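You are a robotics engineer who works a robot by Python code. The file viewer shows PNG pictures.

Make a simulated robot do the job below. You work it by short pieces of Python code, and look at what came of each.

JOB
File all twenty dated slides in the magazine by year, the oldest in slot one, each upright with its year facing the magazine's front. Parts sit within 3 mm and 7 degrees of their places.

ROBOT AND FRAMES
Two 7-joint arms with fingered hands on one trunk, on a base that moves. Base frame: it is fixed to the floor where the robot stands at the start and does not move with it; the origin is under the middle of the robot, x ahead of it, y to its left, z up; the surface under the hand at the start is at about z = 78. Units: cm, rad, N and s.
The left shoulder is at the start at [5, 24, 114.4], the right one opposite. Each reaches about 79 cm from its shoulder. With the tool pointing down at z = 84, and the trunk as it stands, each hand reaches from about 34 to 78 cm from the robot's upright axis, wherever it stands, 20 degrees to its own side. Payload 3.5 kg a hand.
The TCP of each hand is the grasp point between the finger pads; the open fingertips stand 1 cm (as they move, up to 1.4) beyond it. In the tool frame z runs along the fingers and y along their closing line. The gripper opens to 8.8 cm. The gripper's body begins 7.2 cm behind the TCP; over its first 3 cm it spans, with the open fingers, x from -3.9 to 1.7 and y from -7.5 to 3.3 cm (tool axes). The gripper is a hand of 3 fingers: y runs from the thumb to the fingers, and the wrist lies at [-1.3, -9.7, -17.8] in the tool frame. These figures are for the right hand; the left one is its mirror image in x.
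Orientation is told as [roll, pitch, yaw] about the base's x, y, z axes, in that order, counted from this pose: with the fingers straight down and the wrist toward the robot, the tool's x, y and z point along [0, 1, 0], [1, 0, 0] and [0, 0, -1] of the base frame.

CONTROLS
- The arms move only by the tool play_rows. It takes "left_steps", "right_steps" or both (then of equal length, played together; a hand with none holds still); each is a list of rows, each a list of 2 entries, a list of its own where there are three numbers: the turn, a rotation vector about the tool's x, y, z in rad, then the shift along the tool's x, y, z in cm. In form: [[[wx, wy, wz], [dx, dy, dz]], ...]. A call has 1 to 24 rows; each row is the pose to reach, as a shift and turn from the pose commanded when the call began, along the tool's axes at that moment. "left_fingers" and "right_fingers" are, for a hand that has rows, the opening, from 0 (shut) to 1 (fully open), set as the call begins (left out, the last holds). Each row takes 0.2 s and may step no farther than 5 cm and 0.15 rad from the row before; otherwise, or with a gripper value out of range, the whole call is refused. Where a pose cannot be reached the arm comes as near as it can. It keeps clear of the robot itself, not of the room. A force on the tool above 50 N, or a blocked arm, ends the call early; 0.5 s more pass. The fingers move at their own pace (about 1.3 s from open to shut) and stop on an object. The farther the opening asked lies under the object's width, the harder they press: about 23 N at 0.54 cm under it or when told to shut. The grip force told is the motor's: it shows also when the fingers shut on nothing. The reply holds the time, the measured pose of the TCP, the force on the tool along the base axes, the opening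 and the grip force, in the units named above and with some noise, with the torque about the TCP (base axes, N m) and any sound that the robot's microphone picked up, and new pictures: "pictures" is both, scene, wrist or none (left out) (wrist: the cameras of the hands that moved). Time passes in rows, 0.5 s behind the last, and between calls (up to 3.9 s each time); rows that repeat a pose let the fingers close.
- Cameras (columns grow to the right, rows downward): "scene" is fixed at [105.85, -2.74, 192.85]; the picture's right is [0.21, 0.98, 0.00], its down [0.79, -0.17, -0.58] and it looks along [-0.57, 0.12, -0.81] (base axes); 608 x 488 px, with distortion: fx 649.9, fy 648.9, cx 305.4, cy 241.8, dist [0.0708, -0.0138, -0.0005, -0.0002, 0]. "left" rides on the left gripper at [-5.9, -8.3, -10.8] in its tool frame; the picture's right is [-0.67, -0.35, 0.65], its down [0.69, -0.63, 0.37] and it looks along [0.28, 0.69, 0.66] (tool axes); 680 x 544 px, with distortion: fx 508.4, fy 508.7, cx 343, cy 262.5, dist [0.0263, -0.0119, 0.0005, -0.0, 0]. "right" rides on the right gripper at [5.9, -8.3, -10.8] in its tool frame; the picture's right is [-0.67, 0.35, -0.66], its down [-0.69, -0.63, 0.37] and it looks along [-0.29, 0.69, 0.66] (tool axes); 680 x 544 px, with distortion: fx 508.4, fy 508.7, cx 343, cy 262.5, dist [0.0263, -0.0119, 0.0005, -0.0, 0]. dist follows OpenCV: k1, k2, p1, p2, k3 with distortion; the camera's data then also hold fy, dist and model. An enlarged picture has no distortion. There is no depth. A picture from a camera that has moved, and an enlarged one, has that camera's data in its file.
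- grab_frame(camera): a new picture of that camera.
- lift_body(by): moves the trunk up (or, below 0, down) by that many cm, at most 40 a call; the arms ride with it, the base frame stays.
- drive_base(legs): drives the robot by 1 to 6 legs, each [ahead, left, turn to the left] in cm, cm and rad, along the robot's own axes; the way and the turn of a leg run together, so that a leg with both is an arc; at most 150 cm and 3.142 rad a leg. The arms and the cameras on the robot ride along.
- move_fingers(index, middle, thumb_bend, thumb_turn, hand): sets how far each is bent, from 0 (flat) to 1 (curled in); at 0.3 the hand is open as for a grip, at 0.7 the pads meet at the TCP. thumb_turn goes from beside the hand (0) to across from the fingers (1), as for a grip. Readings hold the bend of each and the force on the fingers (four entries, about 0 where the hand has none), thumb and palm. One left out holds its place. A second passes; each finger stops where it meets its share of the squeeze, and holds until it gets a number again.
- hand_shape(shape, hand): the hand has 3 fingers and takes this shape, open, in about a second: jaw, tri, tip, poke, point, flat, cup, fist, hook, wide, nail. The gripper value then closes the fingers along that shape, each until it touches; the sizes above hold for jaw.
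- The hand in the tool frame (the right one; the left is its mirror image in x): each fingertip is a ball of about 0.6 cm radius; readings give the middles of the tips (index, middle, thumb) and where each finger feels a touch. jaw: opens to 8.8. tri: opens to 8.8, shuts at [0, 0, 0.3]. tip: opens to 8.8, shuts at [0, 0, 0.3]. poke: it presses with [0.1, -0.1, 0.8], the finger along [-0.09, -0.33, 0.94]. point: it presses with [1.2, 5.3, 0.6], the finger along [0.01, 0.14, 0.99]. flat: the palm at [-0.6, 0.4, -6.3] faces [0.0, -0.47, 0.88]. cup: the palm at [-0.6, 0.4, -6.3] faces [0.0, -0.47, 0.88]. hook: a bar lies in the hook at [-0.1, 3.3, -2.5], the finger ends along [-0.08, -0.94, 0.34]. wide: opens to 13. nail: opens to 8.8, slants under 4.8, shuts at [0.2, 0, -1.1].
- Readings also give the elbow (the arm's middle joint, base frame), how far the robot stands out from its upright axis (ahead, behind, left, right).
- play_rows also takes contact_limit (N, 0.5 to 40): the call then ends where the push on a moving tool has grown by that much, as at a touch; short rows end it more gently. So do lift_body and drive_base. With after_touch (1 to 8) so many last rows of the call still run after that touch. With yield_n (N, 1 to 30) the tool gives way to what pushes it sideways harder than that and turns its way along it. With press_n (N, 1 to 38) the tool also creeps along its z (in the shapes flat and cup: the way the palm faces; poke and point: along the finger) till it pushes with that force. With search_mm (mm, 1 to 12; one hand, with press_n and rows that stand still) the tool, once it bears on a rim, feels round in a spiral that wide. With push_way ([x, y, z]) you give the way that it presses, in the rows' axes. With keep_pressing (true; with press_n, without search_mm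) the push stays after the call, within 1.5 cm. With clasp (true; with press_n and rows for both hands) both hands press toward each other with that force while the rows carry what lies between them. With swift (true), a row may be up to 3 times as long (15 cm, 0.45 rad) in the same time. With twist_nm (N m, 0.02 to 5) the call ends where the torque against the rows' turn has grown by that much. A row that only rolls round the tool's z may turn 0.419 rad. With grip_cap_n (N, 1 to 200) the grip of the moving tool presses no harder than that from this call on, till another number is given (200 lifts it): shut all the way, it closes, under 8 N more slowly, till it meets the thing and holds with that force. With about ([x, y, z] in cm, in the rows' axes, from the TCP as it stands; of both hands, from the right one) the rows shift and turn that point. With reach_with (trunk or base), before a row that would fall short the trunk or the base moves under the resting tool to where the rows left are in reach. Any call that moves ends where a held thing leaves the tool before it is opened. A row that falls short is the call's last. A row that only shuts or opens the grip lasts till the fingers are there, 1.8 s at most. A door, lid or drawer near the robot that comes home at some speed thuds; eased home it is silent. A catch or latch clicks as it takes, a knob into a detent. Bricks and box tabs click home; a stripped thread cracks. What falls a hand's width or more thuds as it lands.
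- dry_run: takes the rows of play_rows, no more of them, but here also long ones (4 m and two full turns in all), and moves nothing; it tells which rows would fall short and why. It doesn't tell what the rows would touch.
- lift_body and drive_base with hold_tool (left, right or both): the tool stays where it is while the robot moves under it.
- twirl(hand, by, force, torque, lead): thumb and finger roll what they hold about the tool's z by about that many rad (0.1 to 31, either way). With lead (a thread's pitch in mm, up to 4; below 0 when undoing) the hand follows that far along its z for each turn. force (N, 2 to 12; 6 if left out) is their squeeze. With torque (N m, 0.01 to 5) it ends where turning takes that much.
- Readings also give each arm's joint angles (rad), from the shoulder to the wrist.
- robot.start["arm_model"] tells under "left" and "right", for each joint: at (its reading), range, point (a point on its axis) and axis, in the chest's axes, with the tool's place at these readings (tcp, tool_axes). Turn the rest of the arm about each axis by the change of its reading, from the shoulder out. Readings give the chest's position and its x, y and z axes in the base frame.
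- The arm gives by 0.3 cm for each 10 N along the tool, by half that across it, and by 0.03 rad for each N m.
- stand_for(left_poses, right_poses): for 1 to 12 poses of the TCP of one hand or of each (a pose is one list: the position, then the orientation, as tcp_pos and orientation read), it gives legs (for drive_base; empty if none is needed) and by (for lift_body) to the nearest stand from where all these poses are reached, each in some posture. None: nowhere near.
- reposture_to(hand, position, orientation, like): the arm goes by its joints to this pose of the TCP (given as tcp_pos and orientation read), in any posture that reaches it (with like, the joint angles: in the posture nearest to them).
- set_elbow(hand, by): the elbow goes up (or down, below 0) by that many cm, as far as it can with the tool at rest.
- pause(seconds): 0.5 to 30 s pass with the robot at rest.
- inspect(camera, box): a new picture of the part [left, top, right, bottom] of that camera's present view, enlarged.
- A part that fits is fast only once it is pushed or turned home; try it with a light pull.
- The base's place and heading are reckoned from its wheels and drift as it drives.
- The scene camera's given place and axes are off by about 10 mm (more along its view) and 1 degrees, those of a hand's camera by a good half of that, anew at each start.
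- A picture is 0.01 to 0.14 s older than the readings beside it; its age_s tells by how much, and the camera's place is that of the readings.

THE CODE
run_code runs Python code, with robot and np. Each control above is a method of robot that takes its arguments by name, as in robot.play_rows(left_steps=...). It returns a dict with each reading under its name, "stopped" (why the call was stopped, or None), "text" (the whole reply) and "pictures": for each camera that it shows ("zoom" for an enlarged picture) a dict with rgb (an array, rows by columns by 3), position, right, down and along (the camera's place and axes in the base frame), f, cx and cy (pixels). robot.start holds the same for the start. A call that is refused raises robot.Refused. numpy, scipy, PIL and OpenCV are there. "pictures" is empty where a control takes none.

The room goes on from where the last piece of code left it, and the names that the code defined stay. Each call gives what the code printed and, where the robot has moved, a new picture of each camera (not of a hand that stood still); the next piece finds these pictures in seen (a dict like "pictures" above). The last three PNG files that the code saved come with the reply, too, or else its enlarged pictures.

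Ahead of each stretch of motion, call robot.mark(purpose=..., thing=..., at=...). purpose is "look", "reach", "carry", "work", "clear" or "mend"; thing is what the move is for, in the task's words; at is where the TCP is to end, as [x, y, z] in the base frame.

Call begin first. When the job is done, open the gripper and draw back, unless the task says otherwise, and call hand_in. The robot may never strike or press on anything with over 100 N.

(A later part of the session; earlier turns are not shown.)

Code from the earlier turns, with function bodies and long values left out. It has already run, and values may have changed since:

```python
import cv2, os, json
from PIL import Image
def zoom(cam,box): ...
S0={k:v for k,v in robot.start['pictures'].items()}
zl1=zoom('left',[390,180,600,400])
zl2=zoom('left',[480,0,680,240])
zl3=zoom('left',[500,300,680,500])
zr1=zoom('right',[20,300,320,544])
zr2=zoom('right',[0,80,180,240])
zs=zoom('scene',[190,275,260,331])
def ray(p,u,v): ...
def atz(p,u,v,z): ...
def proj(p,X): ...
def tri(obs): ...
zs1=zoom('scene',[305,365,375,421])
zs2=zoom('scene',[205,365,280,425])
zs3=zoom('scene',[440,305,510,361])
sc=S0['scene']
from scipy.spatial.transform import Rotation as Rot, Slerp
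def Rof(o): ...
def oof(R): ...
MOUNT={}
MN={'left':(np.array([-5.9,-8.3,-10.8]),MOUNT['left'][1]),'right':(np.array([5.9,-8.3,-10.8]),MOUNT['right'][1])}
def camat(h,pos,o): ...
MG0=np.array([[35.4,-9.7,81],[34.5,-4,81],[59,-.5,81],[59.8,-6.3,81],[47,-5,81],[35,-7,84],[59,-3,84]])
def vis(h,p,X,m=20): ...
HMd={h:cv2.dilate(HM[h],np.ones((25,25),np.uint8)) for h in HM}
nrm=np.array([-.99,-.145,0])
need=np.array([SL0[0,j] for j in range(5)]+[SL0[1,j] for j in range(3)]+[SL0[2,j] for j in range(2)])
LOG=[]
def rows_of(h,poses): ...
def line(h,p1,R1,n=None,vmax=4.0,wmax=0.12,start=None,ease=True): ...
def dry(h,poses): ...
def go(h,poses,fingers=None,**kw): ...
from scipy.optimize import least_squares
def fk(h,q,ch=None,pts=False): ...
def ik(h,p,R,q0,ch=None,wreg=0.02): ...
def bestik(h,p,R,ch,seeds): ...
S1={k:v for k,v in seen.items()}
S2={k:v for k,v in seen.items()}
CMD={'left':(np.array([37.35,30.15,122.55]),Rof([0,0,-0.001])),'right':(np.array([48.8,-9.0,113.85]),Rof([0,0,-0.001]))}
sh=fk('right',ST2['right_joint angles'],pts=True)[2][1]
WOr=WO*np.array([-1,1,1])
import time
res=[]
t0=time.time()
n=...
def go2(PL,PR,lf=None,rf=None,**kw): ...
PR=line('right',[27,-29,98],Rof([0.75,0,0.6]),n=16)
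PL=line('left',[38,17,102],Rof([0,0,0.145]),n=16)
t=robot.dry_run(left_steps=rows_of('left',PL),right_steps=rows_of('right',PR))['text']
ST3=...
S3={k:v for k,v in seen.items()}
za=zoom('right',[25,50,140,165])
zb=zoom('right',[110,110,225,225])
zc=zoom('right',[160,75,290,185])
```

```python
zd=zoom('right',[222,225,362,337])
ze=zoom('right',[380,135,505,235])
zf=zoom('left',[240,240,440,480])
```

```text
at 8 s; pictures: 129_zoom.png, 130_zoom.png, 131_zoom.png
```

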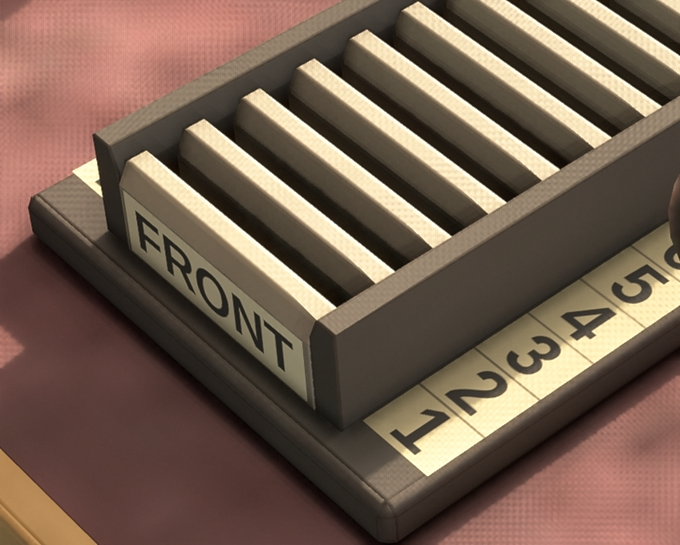

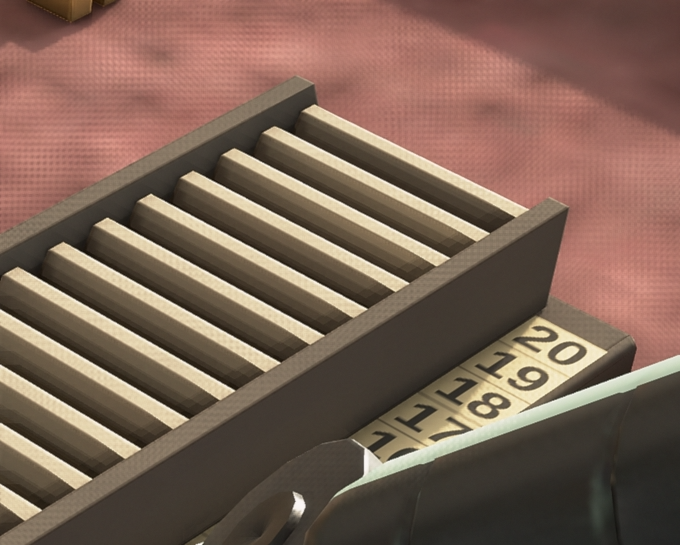

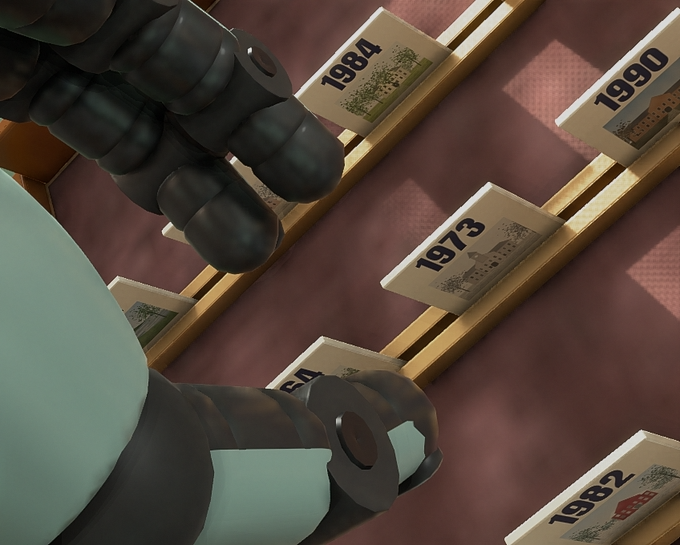

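```python
def mosaic(cam,k=3):
    base=robot.grab_frame(camera=cam)['pictures'][cam]
    H,W=base['rgb'].shape[:2]
    out=np.zeros((H*k,W*k,3),np.uint8);wt=np.zeros((H*k,W*k),bool)
    f=base['f']*k;cx=(base['cx']+.5)*k-.5;cy=(base['cy']+.5)*k-.5
    m=6
    for i in range(k):
        for j in range(k):
            b=[max(0,j*W/k-m),max(0,i*H/k-m),min(W,(j+1)*W/k+m),min(H,(i+1)*H/k+m)]
            z=robot.inspect(camera=cam,box=[float(x) for x in b])['pictures']['zoom']
            s=f/z['f'];M=np.array([[s,0,cx-s*z['cx']],[0,s,cy-s*z['cy']]])
            im=cv2.warpAffine(z['rgb'],M,(W*k,H*k),flags=cv2.INTER_CUBIC)
            mk=cv2.warpAffine(np.pad(np.ones((z['rgb'].shape[0]-4,z['rgb'].shape[1]-4),np.uint8),2),M,(W*k,H*k),flags=cv2.INTER_NEAREST)>0
            out[mk&~wt]=im[mk&~wt];wt|=mk
    p={a:z[a] for a in ('position','right','down','along')};p.update(f=f,cx=cx,cy=cy,rgb=out);return p
t0=time.time()
M3={c:mosaic(c) for c in ('left','right','scene')}
print(time.time()-t0)
for c in M3: print(c,M3[c]['position'],S3[c]['position'],M3[c]['along'],S3[c]['along'])
for h in ('left','right'):
    p=S3[h];C=np.stack([p['right'],p['down'],p['along']],1);R=C@MN[h][1].T
    print(h,p['position']-R@MN[h][0],oof(R))
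Image.fromarray(M3['right']['rgb'][0:1050,0:1600]).save('a.png')
```

```text
23.416297674179077
left [ 30.21  10.27 112.94] [ 30.21  10.27 112.94] [ 0.65   0.382 -0.657] [ 0.65   0.382 -0.657]
right [ 21.57 -36.01 110.01] [ 21.57 -36.01 110.01] [ 0.437  0.596 -0.673] [ 0.437  0.596 -0.673]
scene [105.85  -2.74 192.85] [105.85  -2.74 192.85] [-0.568  0.125 -0.814] [-0.568  0.125 -0.814]
left [ 37.646  17.328 102.204] [ 0.002 -0.006  0.144]
right [ 26.715 -28.733  98.141] [ 0.753 -0.005  0.602]
at 8 s; pictures: a.png
```

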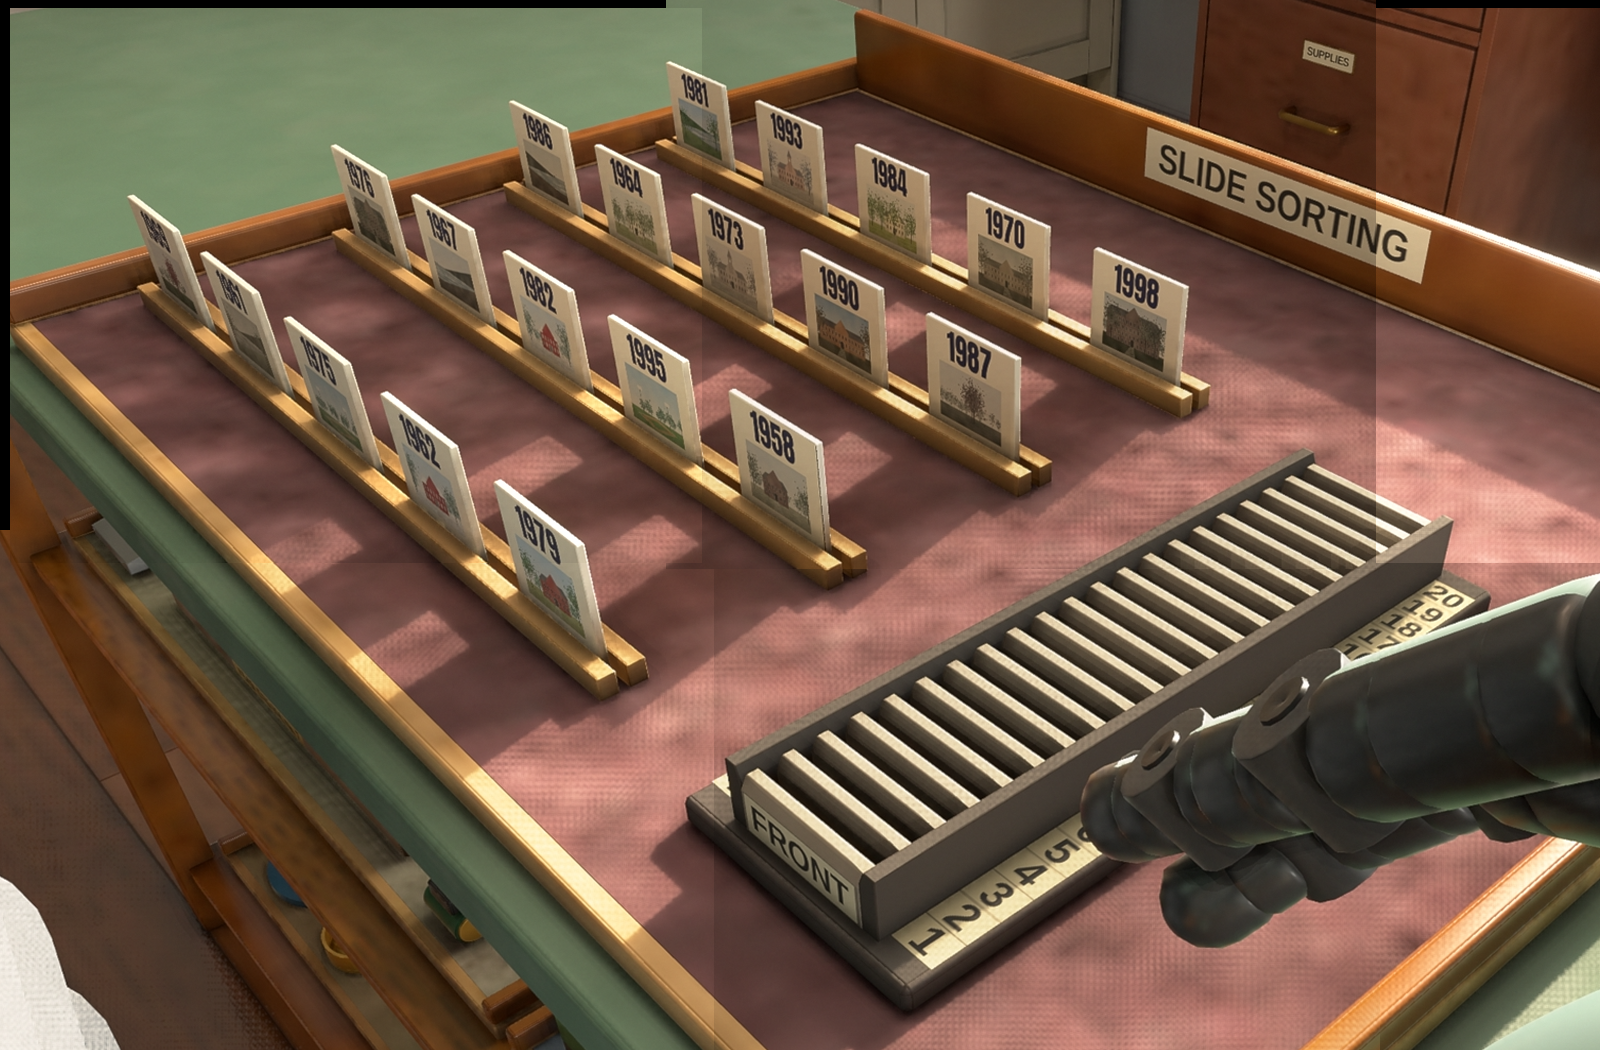

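```python
YEARS=[[1979,1962,1975,1961,1969],[1958,1995,1982,1967,1976],[1987,1990,1973,1964,1986],[1998,1970,1984,1993,1981]]
class Par:
    def __init__(s): s.v={};s.p0={};s.sg={}
    def add(s,k,v,sg,p0=None):
        s.v[k]=np.atleast_1d(np.array(v,float));s.p0[k]=s.v[k].copy() if p0 is None else np.atleast_1d(np.array(p0,float));s.sg[k]=np.broadcast_to(np.array(sg,float),s.v[k].shape).copy()
P=Par()
P.add('m_left',np.zeros(6),[.4]*3+[.008]*3);P.add('m_right',np.zeros(6),[.4]*3+[.008]*3);P.add('m_scene',np.zeros(6),[1.5]*3+[.02]*3)
P.add('odo',np.zeros(3),[.4,.4,.005])
P.add('sdim',[5,.32,83.2],[.2,.08,1])   # W,T,ztop
P.add('rack',[34.6,7.9,.145,8.85,7.85],[2,2,.05,.5,.5]) # centre of slide 0,0; yaw; row pitch; col pitch
for i in range(4):
    for j in range(5): P.add(f's{i}{j}',np.zeros(4),[.08,.4,.015,.03]) # dn, dlat, dyaw, tilt
# magazine: centre of slot 1, yaw, pitch
P.add('mag',[35.9,-6.7,.145,1.2],[2,2,.05,.1])
P.add('mdim',[81,3.2,2.85,.4,78.8,4.8,80.6,.15,2.7],[1,.3,.3,.3,1,.5,1,.1,.3]) # zwall, outer, inner top, end overhang, zbase, label outer, zdiv, divider half top, wall inner at divider top
VIEWS={}
def addview(name,cam,pics,pre=False,sg=(.08,.003)):
    VIEWS[name]=dict(cam=cam,pics=pics,pre=pre)
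    if cam!='scene': P.add('v_'+name,np.zeros(6),[sg[0]]*3+[sg[1]]*3)
def campose(name,V=None):
    V=V or P.v;w=VIEWS[name];p=w['pics'][0]
    C=np.stack([p['right'],p['down'],p['along']],1);U,_,Vt=np.linalg.svd(C);C=U@Vt;o=np.array(p['position'],float)
    m=V['m_'+w['cam']]
    o=o+C@m[:3];C=C@Rot.from_rotvec(m[3:]).as_matrix()
    if w['cam']!='scene':
        d=V['v_'+name];h=w['cam']
        # noise turns about the TCP
        Rt=C@MN[h][1].T;tcp=o-Rt@MN[h][0];D=Rot.from_rotvec(d[3:]).as_matrix()
        o=tcp+d[:3]+D@(o-tcp);C=D@C
    if w['pre']:
        d=V['odo'];Z=Rot.from_euler('z',d[2]).as_matrix();o=Z@o+[d[0],d[1],0];C=Z@C
    return o,C
def withpose(p,oc):
    q=dict(p);q.update(position=oc[0],right=oc[1][:,0],down=oc[1][:,1],along=oc[1][:,2]);return q
def Rz(a): c,s=np.cos(a),np.sin(a);return np.array([[c,-s,0],[s,c,0],[0,0,1]])
def Ry(a): c,s=np.cos(a),np.sin(a);return np.array([[c,0,s],[0,1,0],[-s,0,c]])
def slidepose(i,j,V=None):
    V=V or P.v;r=V['rack'];d=V[f's{i}{j}']
    c=np.array([r[0],r[1],V['sdim'][2]])+Rz(r[2])@np.array([i*r[3]+d[0]+4.5*d[3],j*r[4]+d[1],0])
    return c,Rz(r[2]+d[2])@Ry(d[3])
def spt(i,j,a,b,dz=0,V=None):
    V=V or P.v;c,R=slidepose(i,j,V);W,T=V['sdim'][:2];return c+R@np.array([a*T/2,b*W/2,dz])
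def mpt(u,v,z,V=None):
    V=V or P.v;m=V['mag'];return np.array([m[0],m[1],0])+Rz(m[2])@np.array([u,v,z])
def mfeat(kind,end,side,V):
    m=V['mag'];d=V['mdim'];u=-m[3]/2 if end==0 else 19.5*m[3];e=-1 if end==0 else 1
    if kind=='wo':return mpt(u+e*d[3],side*d[1],d[0],V)
    if kind=='wi':return mpt(u+e*d[3],side*d[2],d[0],V)
    if kind=='wb':return mpt(u+e*d[3],side*d[1],d[4],V)
    if kind=='lab':return mpt(u,side*d[5],d[4],V)
    if kind=='df':return mpt(u-d[7],side*d[8],d[6],V)
    if kind=='db':return mpt(u+d[7],side*d[8],d[6],V)
addview('sc','scene',[M3['scene']]);addview('L0','left',[S0['left']],True);addview('R0','right',[S0['right']],True)
addview('L1','left',[S1['left']],True);addview('R1','right',[S1['right']],True)
addview('L2','left',[S2['left']]);addview('R2','right',[S2['right']])
addview('L3','left',[M3['left']]);addview('R3','right',[M3['right']])
PTS=[]
def S_(view,p,i,j,a,b,u,v): PTS.append((view,p,lambda V:spt(i,j,a,b,0,V),u,v,f's{i}{j}'))
def M_(view,p,k,e,s,u,v): PTS.append((view,p,lambda V:mfeat(k,e,s,V),u,v,k+str(e)+str(s)))
for p,i,j,b,u,v in [(za,0,4,1,138,66),(za,0,4,-1,207,120),(za,0,3,1,253,157),(za,0,3,-1,335,222),(za,0,2,1,386,260),(za,0,2,-1,480,336),(zb,0,1,1,140,97),(zb,0,1,-1,249,184),(zb,0,0,1,320,238),(zb,0,0,-1,450,342),(zc,1,2,1,51,40),(zc,1,2,-1,158,106),(zc,1,1,1,224,147),(zc,1,1,-1,350,224),(zc,1,0,1,425,271),(zc,1,0,-1,569,361),(zc,2,1,1,544,37),(M3['right'],3,0,1,1094,250),(M3['right'],3,0,-1,1183,283),(M3['right'],3,4,1,667,64),(M3['right'],2,0,1,926,316),(M3['right'],2,0,-1,1014,357),(M3['right'],2,4,1,509,102)]: S_('R3',p,i,j,-1,b,u,v)
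for p,i,j,b,u,v in [(zf,2,2,1,386,288),(zf,2,2,-1,493,187),(zf,2,1,1,561,127),(zf,3,2,-1,384,10),(zf,1,2,-1,645,437)]+[(S3['left'],)+x for x in [(3,0,1,453,148),(3,0,-1,502,98),(2,0,1,524,213),(2,0,-1,585,157),(1,1,1,513,403),(1,1,-1,583,347)]]: S_('L3',p,i,j,-1,b,u,v)
for p,i,j,b,u,v in [(zl1,3,4,1,113,317),(zl1,3,4,-1,198,216),(zl1,3,3,1,248,154),(zl1,3,3,-1,338,48),(zl1,2,3,1,424,299),(zl1,2,3,-1,534,178),(zl1,2,4,1,262,483),(zl1,2,4,-1,364,368),(zl2,3,1,1,414,223),(zl2,3,1,-1,510,110),(zl3,1,4,1,270,458),(zl3,1,4,-1,413,314)]: S_('L0',p,i,j,-1,b,u,v)
S_('R0',zr2,3,0,-1,1,213,179);S_('R0',zr2,3,0,-1,-1,466,362)
S_('sc',zs1,3,0,1,1,336,133);S_('sc',zs1,3,0,1,-1,111,212);S_('sc',zs3,3,4,1,1,494,181);S_('sc',zs3,3,4,1,-1,292,252)
for (i,j,b,u,v) in [(0,0,-1,269,271),(0,4,1,430,219.5),(1,0,-1,284,307),(1,4,1,451,253),(2,0,-1,299,346),(2,4,1,473,287)]: S_('sc',sc,i,j,1,b,u,v)
for a in [(zd,'wo',0,1,93,135),(zd,'wo',0,-1,336,336),(zd,'wi',0,-1,316,320),(zd,'wb',0,-1,341,430),(zd,'lab',0,-1,426,476),(zd,'lab',0,1,72,171),(zd,'df',0,1,133,161),(zd,'db',0,1,146,150),(ze,'wo',1,1,296,77),(ze,'wi',1,1,313,86),(ze,'wo',1,-1,568,208),(ze,'wi',1,-1,550,198),(ze,'wb',1,-1,547,307),(ze,'lab',1,-1,614,351),(ze,'df',1,1,298,111),(ze,'db',1,1,311,105)]: M_('R3',*a)
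for a in [(zs,'wo',0,1,299,78),(zs,'wi',0,1,280,82),(zs,'wo',0,-1,34,161),(zs,'wi',0,-1,55,156),(zs,'lab',0,1,382,118),(zs2,'wo',1,1,472,227),(zs2,'wo',1,-1,197,322),(zs2,'lab',1,1,541,222),(zs2,'lab',1,-1,131,366)]: M_('sc',*a)
for a in [(zr1,'lab',1,1,346,46),(zr1,'wo',1,1,428,45),(zr1,'wi',1,1,441,50),(zr1,'wi',1,-1,574,146),(zr1,'wo',1,-1,591,151)]: M_('R0',*a)
def solve(fun,keys=None,nfev=15,loss='soft_l1'):
    keys=keys or list(P.v);x0=np.concatenate([P.v[k] for k in keys]);sg=np.concatenate([P.sg[k] for k in keys]);p0=np.concatenate([P.p0[k] for k in keys])
    idx=np.cumsum([0]+[len(P.v[k]) for k in keys])
    def un(x):
        V=dict(P.v)
        for n,k in enumerate(keys):V[k]=x[idx[n]:idx[n+1]]
        return V
    def f(x):
        r=fun(un(x));r=np.sign(r)*np.sqrt(2*(np.sqrt(1+r*r)-1))
        return np.r_[r,(x-p0)/sg]
    s=least_squares(f,x0,x_scale=sg,max_nfev=nfev);P.v.update(un(s.x));
    cov=np.linalg.inv(s.jac.T@s.jac);sd=np.sqrt(np.diag(cov));P.sd={k:sd[idx[n]:idx[n+1]] for n,k in enumerate(keys)}
    return s
def ptres(V):
    oc={n:campose(n,V) for n in VIEWS};out=[]
    for view,p,fn,u,v,_ in PTS:
        out.append((proj(withpose(p,oc[view]),fn(V))[0]-[u,v])/(2 if p['f']>700 else 0.8))
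    return np.concatenate(out)
t0=time.time();s=solve(ptres);print(time.time()-t0)
for k in P.v:
    if not (k[0]=='s' and k[1].isdigit()):print(k,P.v[k],P.sd[k])
r=ptres(P.v).reshape(-1,2)
for a,b in zip(PTS,r):
    if np.abs(b).max()>1.5:print(a[0],a[5],b)
print(np.sqrt((r**2).mean()))
```

```text
17.33783793449402
m_left [ 0.723  0.014 -0.114 -0.005  0.006  0.006] [0.297 0.288 0.254 0.005 0.005 0.005]
m_right [-0.252 -0.316  0.781  0.001 -0.004  0.007] [0.239 0.271 0.218 0.003 0.004 0.004]
m_scene [ 0.132 -0.44  -1.958  0.005 -0.007  0.007] [0.638 0.672 0.704 0.005 0.005 0.004]
odo [0.205 0.128 0.003] [0.167 0.227 0.003]
sdim [ 4.998  0.269 83.779] [0.036 0.067 0.26 ]
rack [33.144  7.115  0.14   9.141  7.911] [0.289 0.312 0.005 0.064 0.081]
mag [34.946 -7.752  0.141  1.215] [0.26  0.233 0.005 0.007]
mdim [81.859  3.236  2.773  0.4   79.686  4.912 81.567  0.178  2.625] [0.262 0.024 0.027 0.021 0.27  0.035 0.265 0.026 0.041]
v_L0 [-0.025  0.003  0.016  0.     0.    -0.001] [0.078 0.077 0.076 0.003 0.003 0.003]
v_R0 [ 0.033  0.003  0.013 -0.    -0.001 -0.   ] [0.078 0.078 0.076 0.003 0.003 0.003]
v_L1 [ 0.  0. -0.  0. -0. -0.] [0.08  0.08  0.08  0.003 0.003 0.003]
v_R1 [ 0. -0.  0.  0. -0. -0.] [0.08  0.08  0.08  0.003 0.003 0.003]
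v_L2 [ 0. -0.  0.  0. -0.  0.] [0.08  0.08  0.08  0.003 0.003 0.003]
v_R2 [ 0. -0. -0. -0. -0.  0.] [0.08  0.08  0.08  0.003 0.003 0.003]
v_L3 [ 0.014 -0.021 -0.032  0.     0.001  0.   ] [0.077 0.077 0.075 0.003 0.003 0.003]
v_R3 [-0.021  0.019 -0.024 -0.     0.002  0.   ] [0.077 0.078 0.076 0.003 0.003 0.003]
R3 s30 [0.112 2.148]
R3 df01 [-2.517 -0.525]
R3 lab1-1 [-3.14   0.297]
R0 wi1-1 [ 2.967 -0.756]
0.6139483900335596
at 8 s; pictures: none, as the robot has not moved
```

```python
from scipy.ndimage import map_coordinates, gaussian_filter
def chan(p,kind='b'):
    key='_'+kind
    if key not in p:
        a=p['rgb'].astype(np.float32)
        g={'b':0.5*(a[...,1]+a[...,2]),'g':a[...,1],'l':a.mean(2)}[kind]
        p[key]=gaussian_filter(g,0.8 if p['f']<700 else 1.2)
    return p[key]
def camray(p,uv):
    uv=np.asarray(uv,float).reshape(-1,2);f=p['f'];fy=p.get('fy',f)
    if p.get('dist') is not None:
        xy=cv2.undistortPoints(uv[:,None,:],np.array([[f,0,p['cx']],[0,fy,p['cy']],[0,0,1.]]),np.array(p['dist'],float))[:,0]
    else: xy=(uv-[p['cx'],p['cy']])/[f,fy]
    return np.c_[xy,np.ones(len(xy))]
def measure_edge(p,q,A,B,inside,rad,kind='b',pol=1,n=24,thr=4,mask=None,minfrac=0.35):
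    # p: picture (pixels), q: same picture with corrected pose; inside: 3D point on the bright side
    g=chan(p,kind);t=np.linspace(0,1,n)[:,None];X=A+(B-A)*t
    if ((X-q['position'])@q['along']).min()<2:return None
    uv=proj(q,X);d=uv[-1]-uv[0];L=np.linalg.norm(d)
    if L<6:return None
    d/=L;nr=np.array([-d[1],d[0]])
    if (proj(q,inside)[0]-uv[0])@nr<0:nr=-nr
    s=np.arange(-rad-1,rad+1.01,.25);Pp=uv[:,None,:]+s[None,:,None]*nr
    H,W=g.shape;ok=(Pp[...,0].min(1)>12)&(Pp[...,0].max(1)<W-12)&(Pp[...,1].min(1)>12)&(Pp[...,1].max(1)<H-12)
    if mask is not None: ok&=~mask(q,X)
    if ok.sum()<minfrac*n:return None
    pr=map_coordinates(g,[Pp[...,1],Pp[...,0]],order=1,mode='nearest')
    gr=pol*(pr[:,4:]-pr[:,:-4]);ss=s[2:-2]
    # outermost strong peak
    off=np.full(n,np.nan)
    for k in np.where(ok)[0]:
        y=gr[k];mx=y.max()
        if mx<thr:continue
        pk=[m for m in range(1,len(y)-1) if y[m]>=y[m-1] and y[m]>y[m+1] and y[m]>0.45*mx]
        if not pk:continue
        m=pk[0];lo=max(0,m-4);hi=min(len(y),m+5);w=np.clip(y[lo:hi]-0.6*y[m],0,None);off[k]=(w*ss[lo:hi]).sum()/w.sum()
    I=np.where(np.isfinite(off))[0]
    if len(I)<minfrac*n:return None
    tol=0.35 if p['f']<700 else 0.7;best=None
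    for a in range(len(I)):
        for b in range(a+3,len(I),2):
            sl=(off[I[b]]-off[I[a]])/(I[b]-I[a])
            if abs(sl)*n/L>0.08:continue
            inl=np.abs(off[I]-off[I[a]]-sl*(I-I[a]))<tol
            if best is None or inl.sum()>best.sum():best=inl
    if best is None or best.sum()<minfrac*n:return None
    J=I[best];c=np.polyfit(J,off[J],1);e=[J[len(J)//5],J[-1-len(J)//5]]
    pts=np.array([uv[k]+np.polyval(c,k)*nr for k in e])
    return dict(pts=pts,rays=camray(p,pts),n=len(J),off=[float(np.polyval(c,k)) for k in e])
def sil_edges(c,R,o,W,T,h=3.2):
    l=R.T@(o-c);vt=l[2]>0;va={1:l[0]>T/2,-1:l[0]<-T/2};vb={1:l[1]>W/2,-1:l[1]<-W/2};E=[]
    for a in (1,-1):
        if va[a]!=vt:E.append(((a,-.9,0),(a,.9,0)))
        for b in (1,-1):
            if va[a]!=vb[b]:E.append(((a,b,-.25),(a,b,-h)))
    return E
def loc(c,R,e,W,T): return c+R@np.array([e[0]*T/2,e[1]*W/2,e[2]])
HANDMASK={}
def handmask_for(name):
    m=HANDMASK.get(name)
    if m is None:return None
    def f(q,X):
        Y=X-q['position'];z=Y@q['along'];u=(508.4*(Y@q['right'])/z+343).astype(int).clip(0,679);v=(508.4*(Y@q['down'])/z+262.5).astype(int).clip(0,543)
        return m[v,u]>0
    return f
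mk=np.zeros((544,680),np.uint8);cv2.fillPoly(mk,[np.array([(0,175),(110,155),(250,205),(320,275),(347,310),(335,333),(312,362),(255,350),(262,400),(360,398),(388,415),(384,452),(330,490),(255,512),(150,495),(0,440)])],1)
MK03=cv2.dilate(mk,np.ones((9,9),np.uint8))
for n in VIEWS:
    if n[0]=='L':HANDMASK[n]=MK03 if n=='L3' else HMd['left']
    if n[0]=='R':HANDMASK[n]=HMd['right']
EDG={}
def measure_slides(name,present,radn=2.5):
    oc=campose(name);out=[];W,T=P.v['sdim'][:2]
    for p in VIEWS[name]['pics']:
        q=withpose(p,oc);rad=radn*(p['f']/508.4 if p['f']>700 else 1)*(0.8 if name=='sc' else 1)
        for (i,j) in present:
            c,R=slidepose(i,j)
            for e in sil_edges(c,R,oc[0],W,T):
                m=measure_edge(p,q,loc(c,R,e[0],W,T),loc(c,R,e[1],W,T),c+R@[0,0,-1.5],rad,mask=handmask_for(name))
                if m: m.update(ij=(i,j),e=e,pic=p,sig=(0.15 if p['f']>700 else 0.25)/508);out.append(m)
    EDG[name]=out;return len(out)
def edgeres(V,names=None,split=False):
    W,T=V['sdim'][:2];SP={};out={}
    for n in (names or EDG):
        if not EDG[n]:continue
        o,C=campose(n,V);A=[];B=[]
        for m in EDG[n]:
            if 'ij' in m:
                if m['ij'] not in SP:SP[m['ij']]=slidepose(*m['ij'],V)
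                c,R=SP[m['ij']];A.append(loc(c,R,m['e'][0],W,T));B.append(loc(c,R,m['e'][1],W,T))
            else:
                a,b=m['fn'](V);A.append(a);B.append(b)
        N=np.cross((np.array(A)-o)@C,(np.array(B)-o)@C);N/=np.linalg.norm(N[:,:2],axis=1)[:,None]
        r=np.einsum('nk,nik->ni',N,np.array([m['rays'] for m in EDG[n]]))/np.array([m['sig'] for m in EDG[n]])[:,None]
        out[n]=r.ravel()
    return out if split else np.concatenate(list(out.values()))
ALL=[(i,j) for i in range(4) for j in range(5)]
for n in VIEWS:print(n,measure_slides(n,ALL,3.5 if n[1] in '12' else 2.5))
t0=time.time();s=solve(lambda V:np.r_[edgeres(V),ptres(V)],nfev=8);print(time.time()-t0)
def show():
    for k in P.v:
        if not (k[0]=='s' and k[1].isdigit()):print(k,P.v[k],P.sd.get(k))
show()
print({n:round(float(np.median(np.abs(r))),2) for n,r in edgeres(P.v,split=True).items()})
for i,j in ALL:print(YEARS[i][j],P.v[f's{i}{j}'],P.sd[f's{i}{j}'])
def tipcircles(p,oc,tcp,Rt,tips,img,rad=.6):
    q=withpose(p,oc)
    for t in tips:
        X=tcp+Rt@np.array(t);d=X-oc[0];D=np.linalg.norm(d);d/=D;a=np.cross(d,[0,0,1]);a/=np.linalg.norm(a);b=np.cross(d,a)
        th=np.linspace(0,2*np.pi,60)[:,None];uv=proj(q,X+rad*(np.cos(th)*a+np.sin(th)*b))
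        cv2.polylines(img,[(uv*16).astype(np.int32)],True,(255,0,0),1,cv2.LINE_AA,4)
def toolpose(name):
    w=VIEWS[name];p=w['pics'][0];h=w['cam'];C=np.stack([p['right'],p['down'],p['along']],1);U,_,Vt=np.linalg.svd(C@MN[h][1].T);Rt=U@Vt
    tcp=p['position']-Rt@MN[h][0];d=P.v['v_'+name]
    return tcp+d[:3],Rot.from_rotvec(d[3:]).as_matrix()@Rt
im=zf['rgb'].copy();tipcircles(zf,campose('L3'),*toolpose('L3'),ST3['left_fingertips'],im);Image.fromarray(im).save('a.png')
```

```text
sc 60
L0 25
R0 4
L1 22
R1 2
L2 29
R2 0
L3 26
R3 58
15.721021890640259
m_left [ 0.807 -0.054 -0.026 -0.006  0.01   0.004] [0.244 0.217 0.216 0.003 0.002 0.003]
m_right [-0.382 -0.438  0.952 -0.001 -0.003  0.005] [0.205 0.241 0.17  0.003 0.004 0.003]
m_scene [-0.13  -0.356 -0.828  0.006 -0.007  0.007] [0.342 0.287 0.403 0.002 0.003 0.003]
odo [-0.061  0.086  0.   ] [0.107 0.131 0.002]
sdim [ 5.015  0.284 83.861] [0.016 0.006 0.21 ]
rack [33.133  6.989  0.142  9.045  7.837] [0.253 0.24  0.004 0.033 0.067]
mag [34.875 -7.762  0.141  1.205] [0.233 0.17  0.004 0.004]
mdim [81.981  3.209  2.747  0.394 79.827  4.866 81.692  0.175  2.601] [0.212 0.017 0.023 0.021 0.216 0.025 0.214 0.026 0.036]
v_L0 [ 0.021 -0.01   0.015  0.001 -0.001 -0.001] [0.062 0.065 0.052 0.002 0.002 0.002]
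v_R0 [ 0.035  0.024  0.012 -0.001 -0.001  0.001] [0.07  0.068 0.073 0.002 0.003 0.002]
v_L1 [-0.057  0.019  0.021 -0.002  0.001 -0.001] [0.065 0.067 0.058 0.002 0.002 0.002]
v_R1 [-0.001 -0.03  -0.003 -0.001  0.    -0.001] [0.072 0.07  0.078 0.002 0.002 0.003]
v_L2 [ 0.011 -0.012  0.029  0.001  0.001  0.001] [0.067 0.068 0.055 0.002 0.002 0.002]
v_R2 [ 0. -0. -0.  0. -0.  0.] [0.08  0.08  0.08  0.003 0.003 0.003]
v_L3 [ 0.018 -0.018 -0.085  0.     0.     0.001] [0.066 0.065 0.061 0.002 0.002 0.002]
v_R3 [-0.023  0.03  -0.016  0.001  0.003  0.   ] [0.075 0.077 0.074 0.002 0.002 0.002]
{'sc': 0.3, 'L0': 0.24, 'R0': 0.38, 'L1': 0.37, 'R1': 0.18, 'L2': 0.35, 'L3': 0.43, 'R3': 0.17}
1979 [-0.003  0.001  0.     0.   ] [0.044 0.156 0.003 0.007]
1962 [-0.     0.008  0.002  0.   ] [0.04  0.112 0.003 0.007]
1975 [-0.003  0.009  0.002  0.002] [0.039 0.094 0.003 0.008]
1961 [-0.001  0.01   0.003  0.001] [0.041 0.113 0.004 0.008]
1969 [ 0.011  0.007  0.    -0.   ] [0.048 0.157 0.006 0.009]
1958 [-0.017  0.001 -0.002  0.004] [0.038 0.154 0.003 0.007]
1995 [ 0.001 -0.011  0.001  0.001] [0.032 0.11  0.003 0.006]
1982 [-0.001 -0.001 -0.002  0.001] [0.03  0.09  0.003 0.006]
1967 [ 0.006  0.014  0.001 -0.   ] [0.03  0.11  0.003 0.005]
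1976 [-0.005  0.013  0.001  0.002] [0.036 0.155 0.003 0.006]
1987 [-0.004 -0.003 -0.     0.001] [0.038 0.154 0.004 0.007]
1990 [ 0.01  -0.006  0.001 -0.002] [0.034 0.109 0.004 0.007]
1973 [ 0.003 -0.006 -0.001 -0.   ] [0.029 0.09  0.003 0.006]
1964 [-0.01  -0.002 -0.001  0.003] [0.032 0.11  0.004 0.007]
1986 [ 0.01  -0.005  0.    -0.   ] [0.041 0.155 0.004 0.008]
1998 [ 0.014 -0.01  -0.002 -0.003] [0.044 0.155 0.003 0.008]
1970 [ 0.011 -0.011 -0.004 -0.003] [0.042 0.111 0.004 0.008]
1984 [-0.003 -0.006 -0.001  0.001] [0.039 0.092 0.004 0.007]
1993 [-0.015 -0.014  0.001  0.005] [0.041 0.112 0.004 0.008]
1981 [-0.006 -0.016  0.001  0.003] [0.044 0.156 0.004 0.008]
at 8 s; pictures: a.png
```

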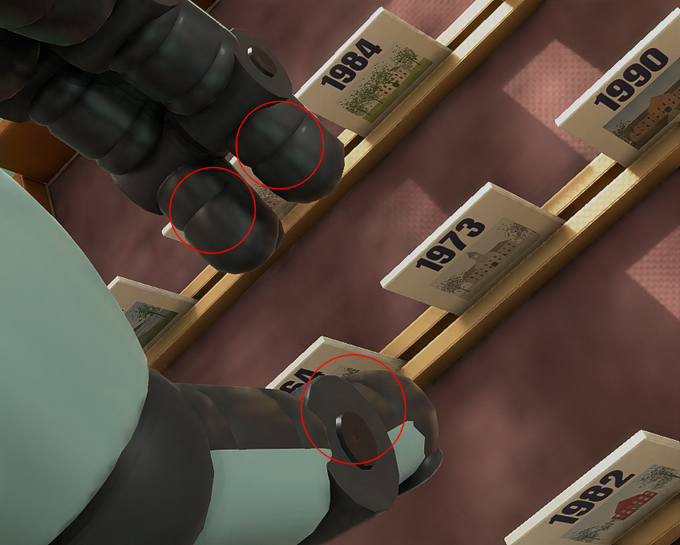

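```python
zt1=zoom('left',[245,272,360,364]);zt2=zoom('left',[300,385,415,477]);zt3=zoom('right',[345,235,460,327])
def bright(z,g=0.6): return (255*(z['rgb']/255.)**g).astype(np.uint8)
for n,z in zip('abc',(zt1,zt2,zt3)): Image.fromarray(bright(z)).save(n+'.png');print(z['f'])
```

```text
3010.1
3012.3
3010.1
at 8 s; pictures: a.png, b.png, c.png
```

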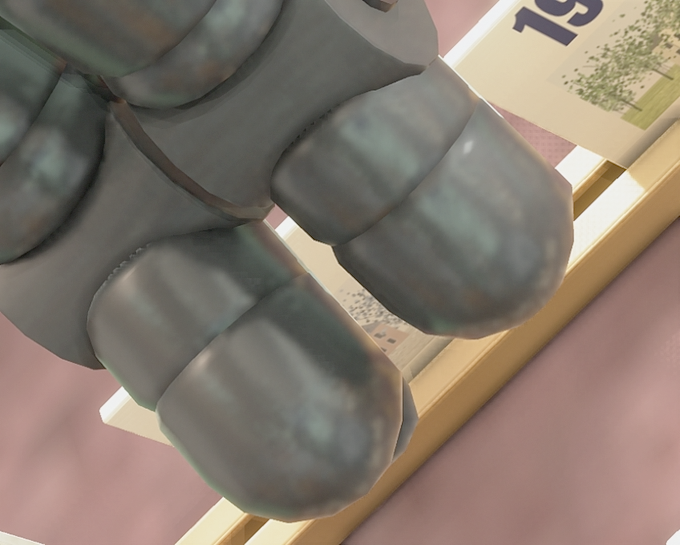

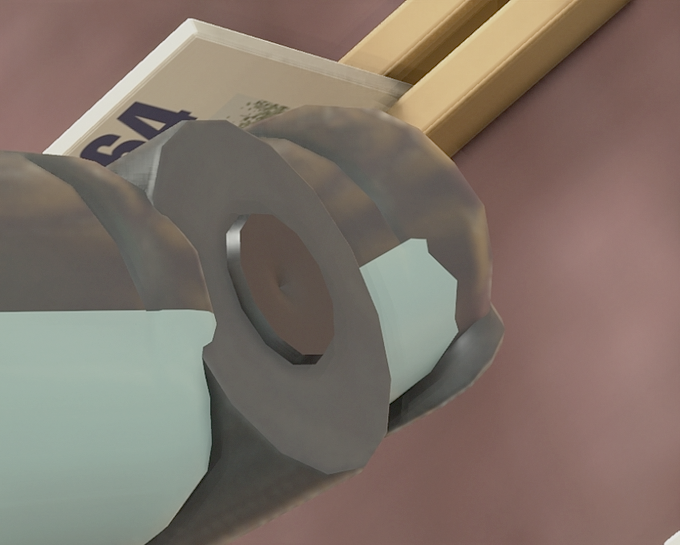

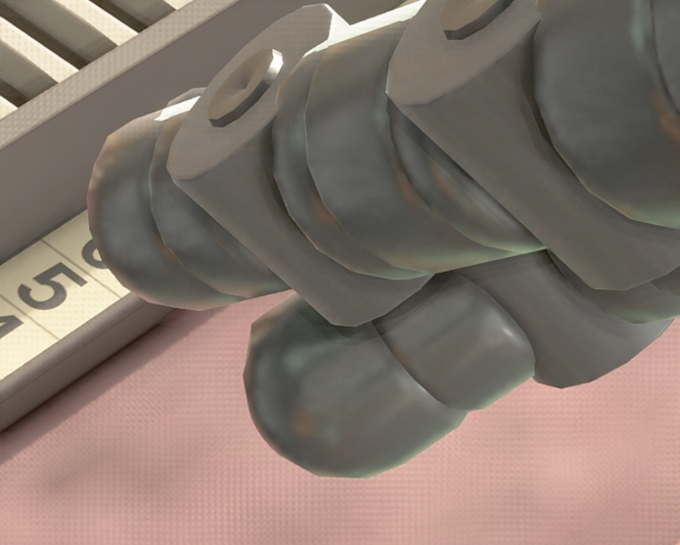

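```python
TIPS=[('left',zt1,ST3['left_fingertips'][0],0,[(548,166),(572,192),(574,240),(562,284),(525,323),(480,338),(430,333),(385,308)]),
('left',zt1,ST3['left_fingertips'][1],0,[(380,349),(402,378),(402,420),(392,458),(365,497),(330,517),(285,522),(240,513),(205,480)]),
('left',zt2,ST3['left_fingertips'][2],1,[(380,113),(420,130),(455,165),(485,210),(491,260),(491,305)]),
('right',zt3,ST3['right_fingertips'][0],0,[(145,115),(108,135),(93,168),(87,205),(95,250),(120,285),(150,304),(200,310)]),
('right',zt3,ST3['right_fingertips'][1],0,[(270,308),(250,328),(244,375),(250,415),(275,450),(315,474),(360,478),(400,465)])]
P.add('tipr',[.6,.65],[.02,.05])
def orth(M): U,_,Vt=np.linalg.svd(M);return U@Vt
Mm=orth((MOUNT['left'][1]+np.diag([-1,1,1])@MOUNT['right'][1]@np.diag([-1,1,1]))/2)
MN={'left':(np.array([-5.9,-8.3,-10.8]),Mm),'right':(np.array([5.9,-8.3,-10.8]),np.diag([-1,1,1])@Mm@np.diag([-1,1,1]))}
def mount(h,V=None):
    V=V or P.v;t,M=MN[h];m=V['m_'+h];return t+M@m[:3],M@Rot.from_rotvec(m[3:]).as_matrix()
def tipres(V):
    out=[]
    for h,p,t,k,pts in TIPS:
        o,C=mount(h,V);c=C.T@(np.array(t)-o);r=camray(p,pts);r/=np.linalg.norm(r,axis=1)[:,None]
        out.append((np.linalg.norm(np.cross(r,c),axis=1)-V['tipr'][k])/0.06)
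    return np.concatenate(out)
for i,j in ALL: del P.v[f's{i}{j}']
def slidepose(i,j,V=None):
    V=V or P.v;r=V['rack']
    return np.array([r[0],r[1],V['sdim'][2]])+Rz(r[2])@np.array([i*r[3],j*r[4],0]),Rz(r[2])
P.p0['sdim'][:2]=[5,.3];P.sg['sdim'][:2]=[.015,.03];P.p0['rack'][3:]=[9,7.8];P.sg['rack'][3:]=.02;P.p0['mag'][3]=1.2;P.sg['mag'][3]=.003
def allres(V): return np.r_[edgeres(V),ptres(V),tipres(V)]
s=solve(allres,nfev=8)
for n in VIEWS:measure_slides(n,ALL,2)
s=solve(allres,nfev=8);show();print(tipres(P.v)*.06)
print({n:round(float(np.median(np.abs(r))),2) for n,r in edgeres(P.v,split=True).items()})
def face(p,view,i,j,s=44):
    c,R=slidepose(i,j);q=withpose(p,campose(view));u,v=np.meshgrid(np.linspace(2.6,-2.6,int(5.2*s)),np.linspace(.1,-2,int(2.1*s)))
    X=c+np.stack([np.full(u.size,-.15),u.ravel(),v.ravel()],1)@R.T;uv=proj(q,X).astype(np.float32)
    return cv2.remap(p['rgb'],uv[:,0].reshape(u.shape),uv[:,1].reshape(u.shape),cv2.INTER_CUBIC)
rows=[]
for i in range(4):
    row=[]
    for j in range(5):
        c,R=slidepose(i,j);uv=proj(withpose(S3['right'],campose('R3')),c+[0,0,-1])[0]
        z=zoom('right',[float(max(0,uv[0]-45)),float(max(0,uv[1]-36)),float(uv[0]+45),float(uv[1]+36)]);row.append(face(z,'R3',i,j))
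    rows.append(np.hstack(row))
Image.fromarray(np.vstack(rows)).save('a.png')
```

```text
m_left [ 0.522 -0.341 -0.022 -0.007  0.009  0.003] [0.036 0.05  0.118 0.002 0.002 0.002]
m_right [-0.068 -0.827  0.947 -0.    -0.004  0.004] [0.055 0.049 0.117 0.002 0.003 0.002]
m_scene [ 0.141 -0.384 -0.992  0.006 -0.009  0.005] [0.209 0.204 0.129 0.001 0.002 0.002]
odo [-0.066 -0.011  0.001] [0.09  0.116 0.002]
sdim [ 4.997  0.287 84.266] [0.006 0.005 0.098]
rack [33.428  6.995  0.144  9.022  7.815] [0.081 0.077 0.002 0.01  0.008]
mag [35.2   -7.716  0.143  1.202] [0.081 0.076 0.002 0.002]
mdim [82.392  3.2    2.739  0.399 80.243  4.852 82.105  0.172  2.593] [0.1   0.014 0.021 0.02  0.102 0.02  0.103 0.025 0.035]
v_L0 [ 0.03  -0.014  0.03   0.001 -0.    -0.001] [0.061 0.062 0.049 0.002 0.002 0.002]
v_R0 [ 0.022  0.044  0.01  -0.    -0.001  0.001] [0.068 0.065 0.062 0.002 0.003 0.002]
v_L1 [-0.046 -0.01  -0.014 -0.001  0.001 -0.001] [0.064 0.064 0.053 0.002 0.002 0.002]
v_R1 [-0.009 -0.02  -0.006 -0.001  0.001 -0.   ] [0.072 0.07  0.078 0.002 0.002 0.003]
v_L2 [ 0.003 -0.046  0.001  0.001  0.001  0.001] [0.064 0.063 0.05  0.002 0.002 0.002]
v_R2 [ 0. -0. -0.  0.  0.  0.] [0.08  0.08  0.08  0.003 0.003 0.003]
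v_L3 [ 0.023 -0.042 -0.068 -0.    -0.001  0.001] [0.056 0.056 0.044 0.002 0.002 0.002]
v_R3 [-0.021  0.091  0.01   0.     0.003  0.   ] [0.07  0.067 0.06  0.002 0.002 0.002]
tipr [0.602 0.674] [0.014 0.027]
[-0.022  0.015 -0.023 -0.031 -0.049 -0.066 -0.066 -0.039 -0.026  0.027  0.018  0.029  0.047  0.043  0.027  0.033  0.002  0.007  0.012 -0.001  0.015 -0.006
  0.008  0.006  0.034 -0.002 -0.022 -0.03  -0.037 -0.042 -0.052 -0.01   0.033  0.021  0.043  0.042  0.039  0.026  0.014]
{'sc': 0.27, 'L0': 0.2, 'R0': 0.26, 'L1': 0.33, 'R1': 0.2, 'L2': 0.33, 'L3': 0.32, 'R3': 0.16}
at 8 s; pictures: a.png
```

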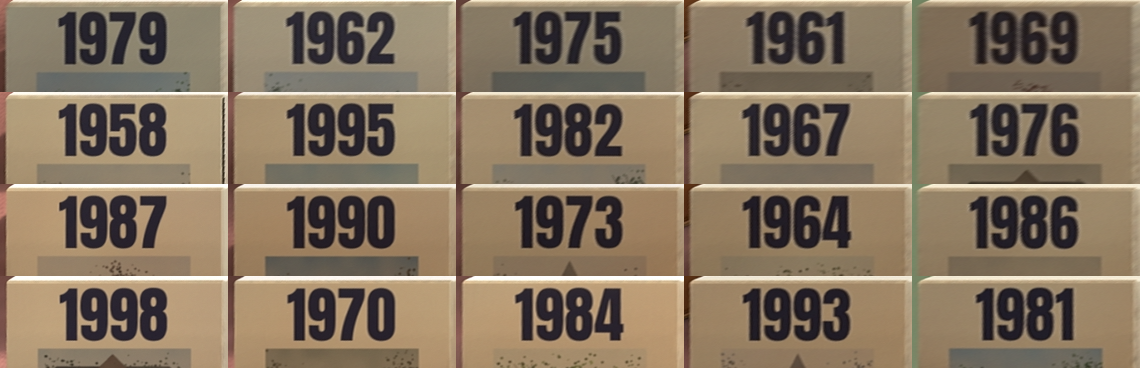

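```python
ORDER=sorted([(YEARS[i][j],i,j) for i,j in ALL]);print([o[0] for o in ORDER])
CH=(np.array(ST3['chest position']),np.array(ST3['chest axes']).T)
YAW=0.1435;Rw=Rof([0,0,YAW])
c,_=slidepose(3,0);tgt=c+[0,0,7.]
print(tgt)
q0=np.array(ST3['left_joint angles'])
for seed in ([0.86,0.5,-1.04,1.04,0.71,-1.02,1.36],[0.7,0.4,-0.6,1.2,0.5,-1.2,1.2],[0.6,0.2,-0.3,1.2,0.3,-1.3,1.0]):
    qg,e=ik('left',tgt,Rw,np.array(seed));print(qg,e,fk('left',qg,pts=True)[2][3])
    for s in np.linspace(0,1,6):
        p,R,Pp=fk('left',q0+(qg-q0)*s,pts=True);print('   ',p,oof(R),Pp[3])
```

```text
[1958, 1961, 1962, 1964, 1967, 1969, 1970, 1973, 1975, 1976, 1979, 1981, 1982, 1984, 1986, 1987, 1990, 1993, 1995, 1998]
[60.213 10.877 91.266]
[ 0.904  0.642 -0.974  1.345  0.884 -1.307  1.441] 1.598475126436854e-05 [ 28.337  28.617 113.261]
    [ 37.488  16.99  102.41 ] [-0.    -0.009  0.143] [ 21.065  34.794 141.592]
    [ 45.002  36.342 111.878] [ 0.03  -0.337  0.511] [ 10.836  41.534 141.496]
    [ 43.93   49.287 110.944] [-0.084 -0.361  0.834] [  5.044  45.875 133.099]
    [ 46.273  48.381 100.265] [-0.142 -0.174  0.886] [  7.678  45.802 121.611]
    [54.029 33.06  91.459] [-0.128 -0.006  0.62 ] [ 17.384  39.924 113.699]
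    [60.213 10.877 91.266] [-0.    -0.     0.143] [ 28.337  28.617 113.261]
[ 0.711  0.429 -0.543  1.335  0.69  -1.455  1.187] 1.141006539348042e-05 [ 25.44   24.797 107.268]
    [ 37.488  16.99  102.41 ] [-0.    -0.009  0.143] [ 21.065  34.794 141.592]
    [ 45.978  36.204 113.56 ] [ 0.048 -0.398  0.463] [ 10.25   42.147 140.692]
    [ 44.38   50.852 113.949] [-0.038 -0.473  0.796] [  3.819  46.26  131.147]
    [ 45.546  52.07  102.683] [-0.08  -0.292  0.89 ] [  5.838  45.172 118.243]
    [53.45  36.838 91.947] [-0.068 -0.074  0.648] [ 15.017  37.752 108.864]
    [60.213 10.877 91.266] [-0.    -0.     0.143] [ 25.44   24.797 107.268]
[ 0.627  0.204 -0.218  1.329  0.482 -1.505  0.941] 1.0367374551929219e-05 [ 23.555  19.609 104.122]
    [ 37.488  16.99  102.41 ] [-0.    -0.009  0.143] [ 21.065  34.794 141.592]
    [ 46.813  36.232 115.468] [ 0.056 -0.459  0.426] [  9.457  42.739 139.957]
    [ 44.448  52.49  117.004] [-0.017 -0.577  0.778] [  2.542  46.484 129.047]
    [ 44.53   55.304 104.747] [-0.05  -0.391  0.913] [  4.599  44.003 114.88 ]
    [52.7   39.757 92.083] [-0.032 -0.124  0.683] [ 13.856  34.517 105.089]
    [60.213 10.877 91.266] [ 0.    -0.     0.144] [ 23.555  19.609 104.122]
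at 8 s; pictures: none, as the robot has not moved
```

```python
robot.mark(purpose='reach',thing='slide 1998',at=[60.2,10.9,88.5])
r=robot.set_elbow(hand='left',by=-32);print(r['text']);ST4=r
```

```text
t: 8.7
left_tcp_pos: [37.84, 17.2, 102.05]
left_orientation: [-0.003, -0.005, 0.146]
left_contact_force: [-0.4, 0.1, 0.4]
left_ft_torque: [-0.02, 0.02, 0.0]
left_gripper_width: 2.79
left_gripper_force: 0.0
left_shape: jaw
left_bend: [0.58, 0.59, 0.57, 1.0]
left_finger forces: [0.1, 0.1, 0.0, 0.1, 0.0, 0.1]
left_fingertips: [[-0.49, 1.92, 0.27], [0.94, 1.96, 0.27], [0.04, -2.02, 0.18]]
left_joint angles: [-1.119, 2.532, 0.757, 2.375, 0.909, -1.091, 2.402]
left_elbow: [21.24, 35.72, 140.58]
left hand out of reach, approached as far as the arm can: row 1
right_tcp_pos: [26.66, -28.5, 98.17]
right_orientation: [0.753, -0.006, 0.601]
right_contact_force: [0.7, 0.5, 0.5]
right_ft_torque: [0.03, 0.03, -0.03]
right_gripper_width: 8.77
right_gripper_force: 0.0
right_shape: jaw
right_bend: [0.3, 0.3, 0.3, 0.97]
right_finger forces: [0.0, 0.1, 0.1, 0.1, 0.0, 0.1]
right_fingertips: [[0.5, 4.84, 0.22], [-0.94, 4.97, 0.28], [0.0, -5.0, 0.07]]
right_joint angles: [1.51, 1.552, -2.388, 2.239, -2.517, -0.387, -1.679]
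right_elbow: [17.03, -58.66, 133.98]
trunk travel left (down, up): [-34.4, 11.0]
robot x, y, heading: [1.28, -7.68, -0.001]
stands out: [41.3, 23.9, 50.5, 58.7]
chest position: [-0.39, -7.56, 127.1]
chest axes: [[0.9994, 0.0006, -0.0343], [-0.0006, 1.0, 0.0001], [0.0343, -0.0001, 0.9994]]
at 9 s; pictures: scene
```

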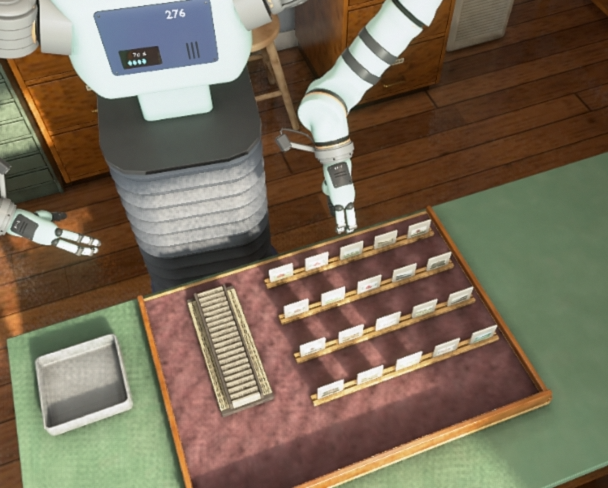

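```python
p=robot.grab_frame(camera='left')['pictures']['left']
def tool_from_cam(h,p):
    C=np.stack([p['right'],p['down'],p['along']],1);R=orth(C@MN[h][1].T);return p['position']-R@MN[h][0],R
a,R=tool_from_cam('left',p);print(a,oof(R))
tgt=np.array([57.5,10.5,94.5])
qg,e=ik('left',tgt,Rw,np.array([0.8,0.6,-0.8,1.4,0.8,-1.4,1.4]));print(qg,e)
try:
    r=robot.reposture_to(hand='left',position=tgt.tolist(),orientation=[0,0,YAW],like=qg.tolist());print(r['text']);ST5=r
    CMD['left']=(tgt,Rw)
except robot.Refused as ex: print('refused',ex)
```

```text
[ 37.674  17.317 102.167] [ 0.001 -0.006  0.144]
[ 0.79   0.636 -0.776  1.55   0.893 -1.549  1.458] 8.054338168747278e-06
t: 11.9
left_tcp_pos: [57.49, 10.36, 94.44]
left_orientation: [0.004, 0.003, 0.146]
left_contact_force: [-0.3, 0.4, -0.1]
left_ft_torque: [-0.01, -0.03, -0.02]
left_gripper_width: 2.8
left_gripper_force: 0.1
left_shape: jaw
left_bend: [0.58, 0.59, 0.57, 1.0]
left_finger forces: [0.0, 0.0, 0.1, 0.0, 0.1, 0.0]
left_fingertips: [[-0.49, 1.92, 0.27], [0.94, 1.96, 0.27], [0.04, -2.02, 0.18]]
left_joint angles: [0.773, 0.618, -0.744, 1.573, 0.888, -1.595, 1.461]
left_elbow: [26.02, 29.5, 110.62]
right_tcp_pos: [26.65, -28.55, 98.17]
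right_orientation: [0.753, -0.005, 0.6]
right_contact_force: [-0.1, -0.1, 0.2]
right_ft_torque: [-0.02, -0.01, 0.01]
right_gripper_width: 8.77
right_gripper_force: 0.1
right_shape: jaw
right_bend: [0.3, 0.3, 0.3, 0.97]
right_finger forces: [0.0, 0.0, 0.0, 0.1, 0.0, 0.0]
right_fingertips: [[0.5, 4.84, 0.22], [-0.94, 4.97, 0.28], [0.0, -5.0, 0.07]]
right_joint angles: [1.522, 1.557, -2.398, 2.244, -2.52, -0.386, -1.677]
right_elbow: [16.99, -58.59, 133.81]
trunk travel left (down, up): [-34.4, 11.0]
robot x, y, heading: [1.28, -7.68, -0.001]
stands out: [61.0, 23.9, 44.5, 58.8]
chest position: [-0.28, -7.46, 126.97]
chest axes: [[0.9994, 0.0006, -0.0358], [-0.0006, 1.0, 0.0006], [0.0358, -0.0006, 0.9994]]
at 12 s; pictures: scene, left
```

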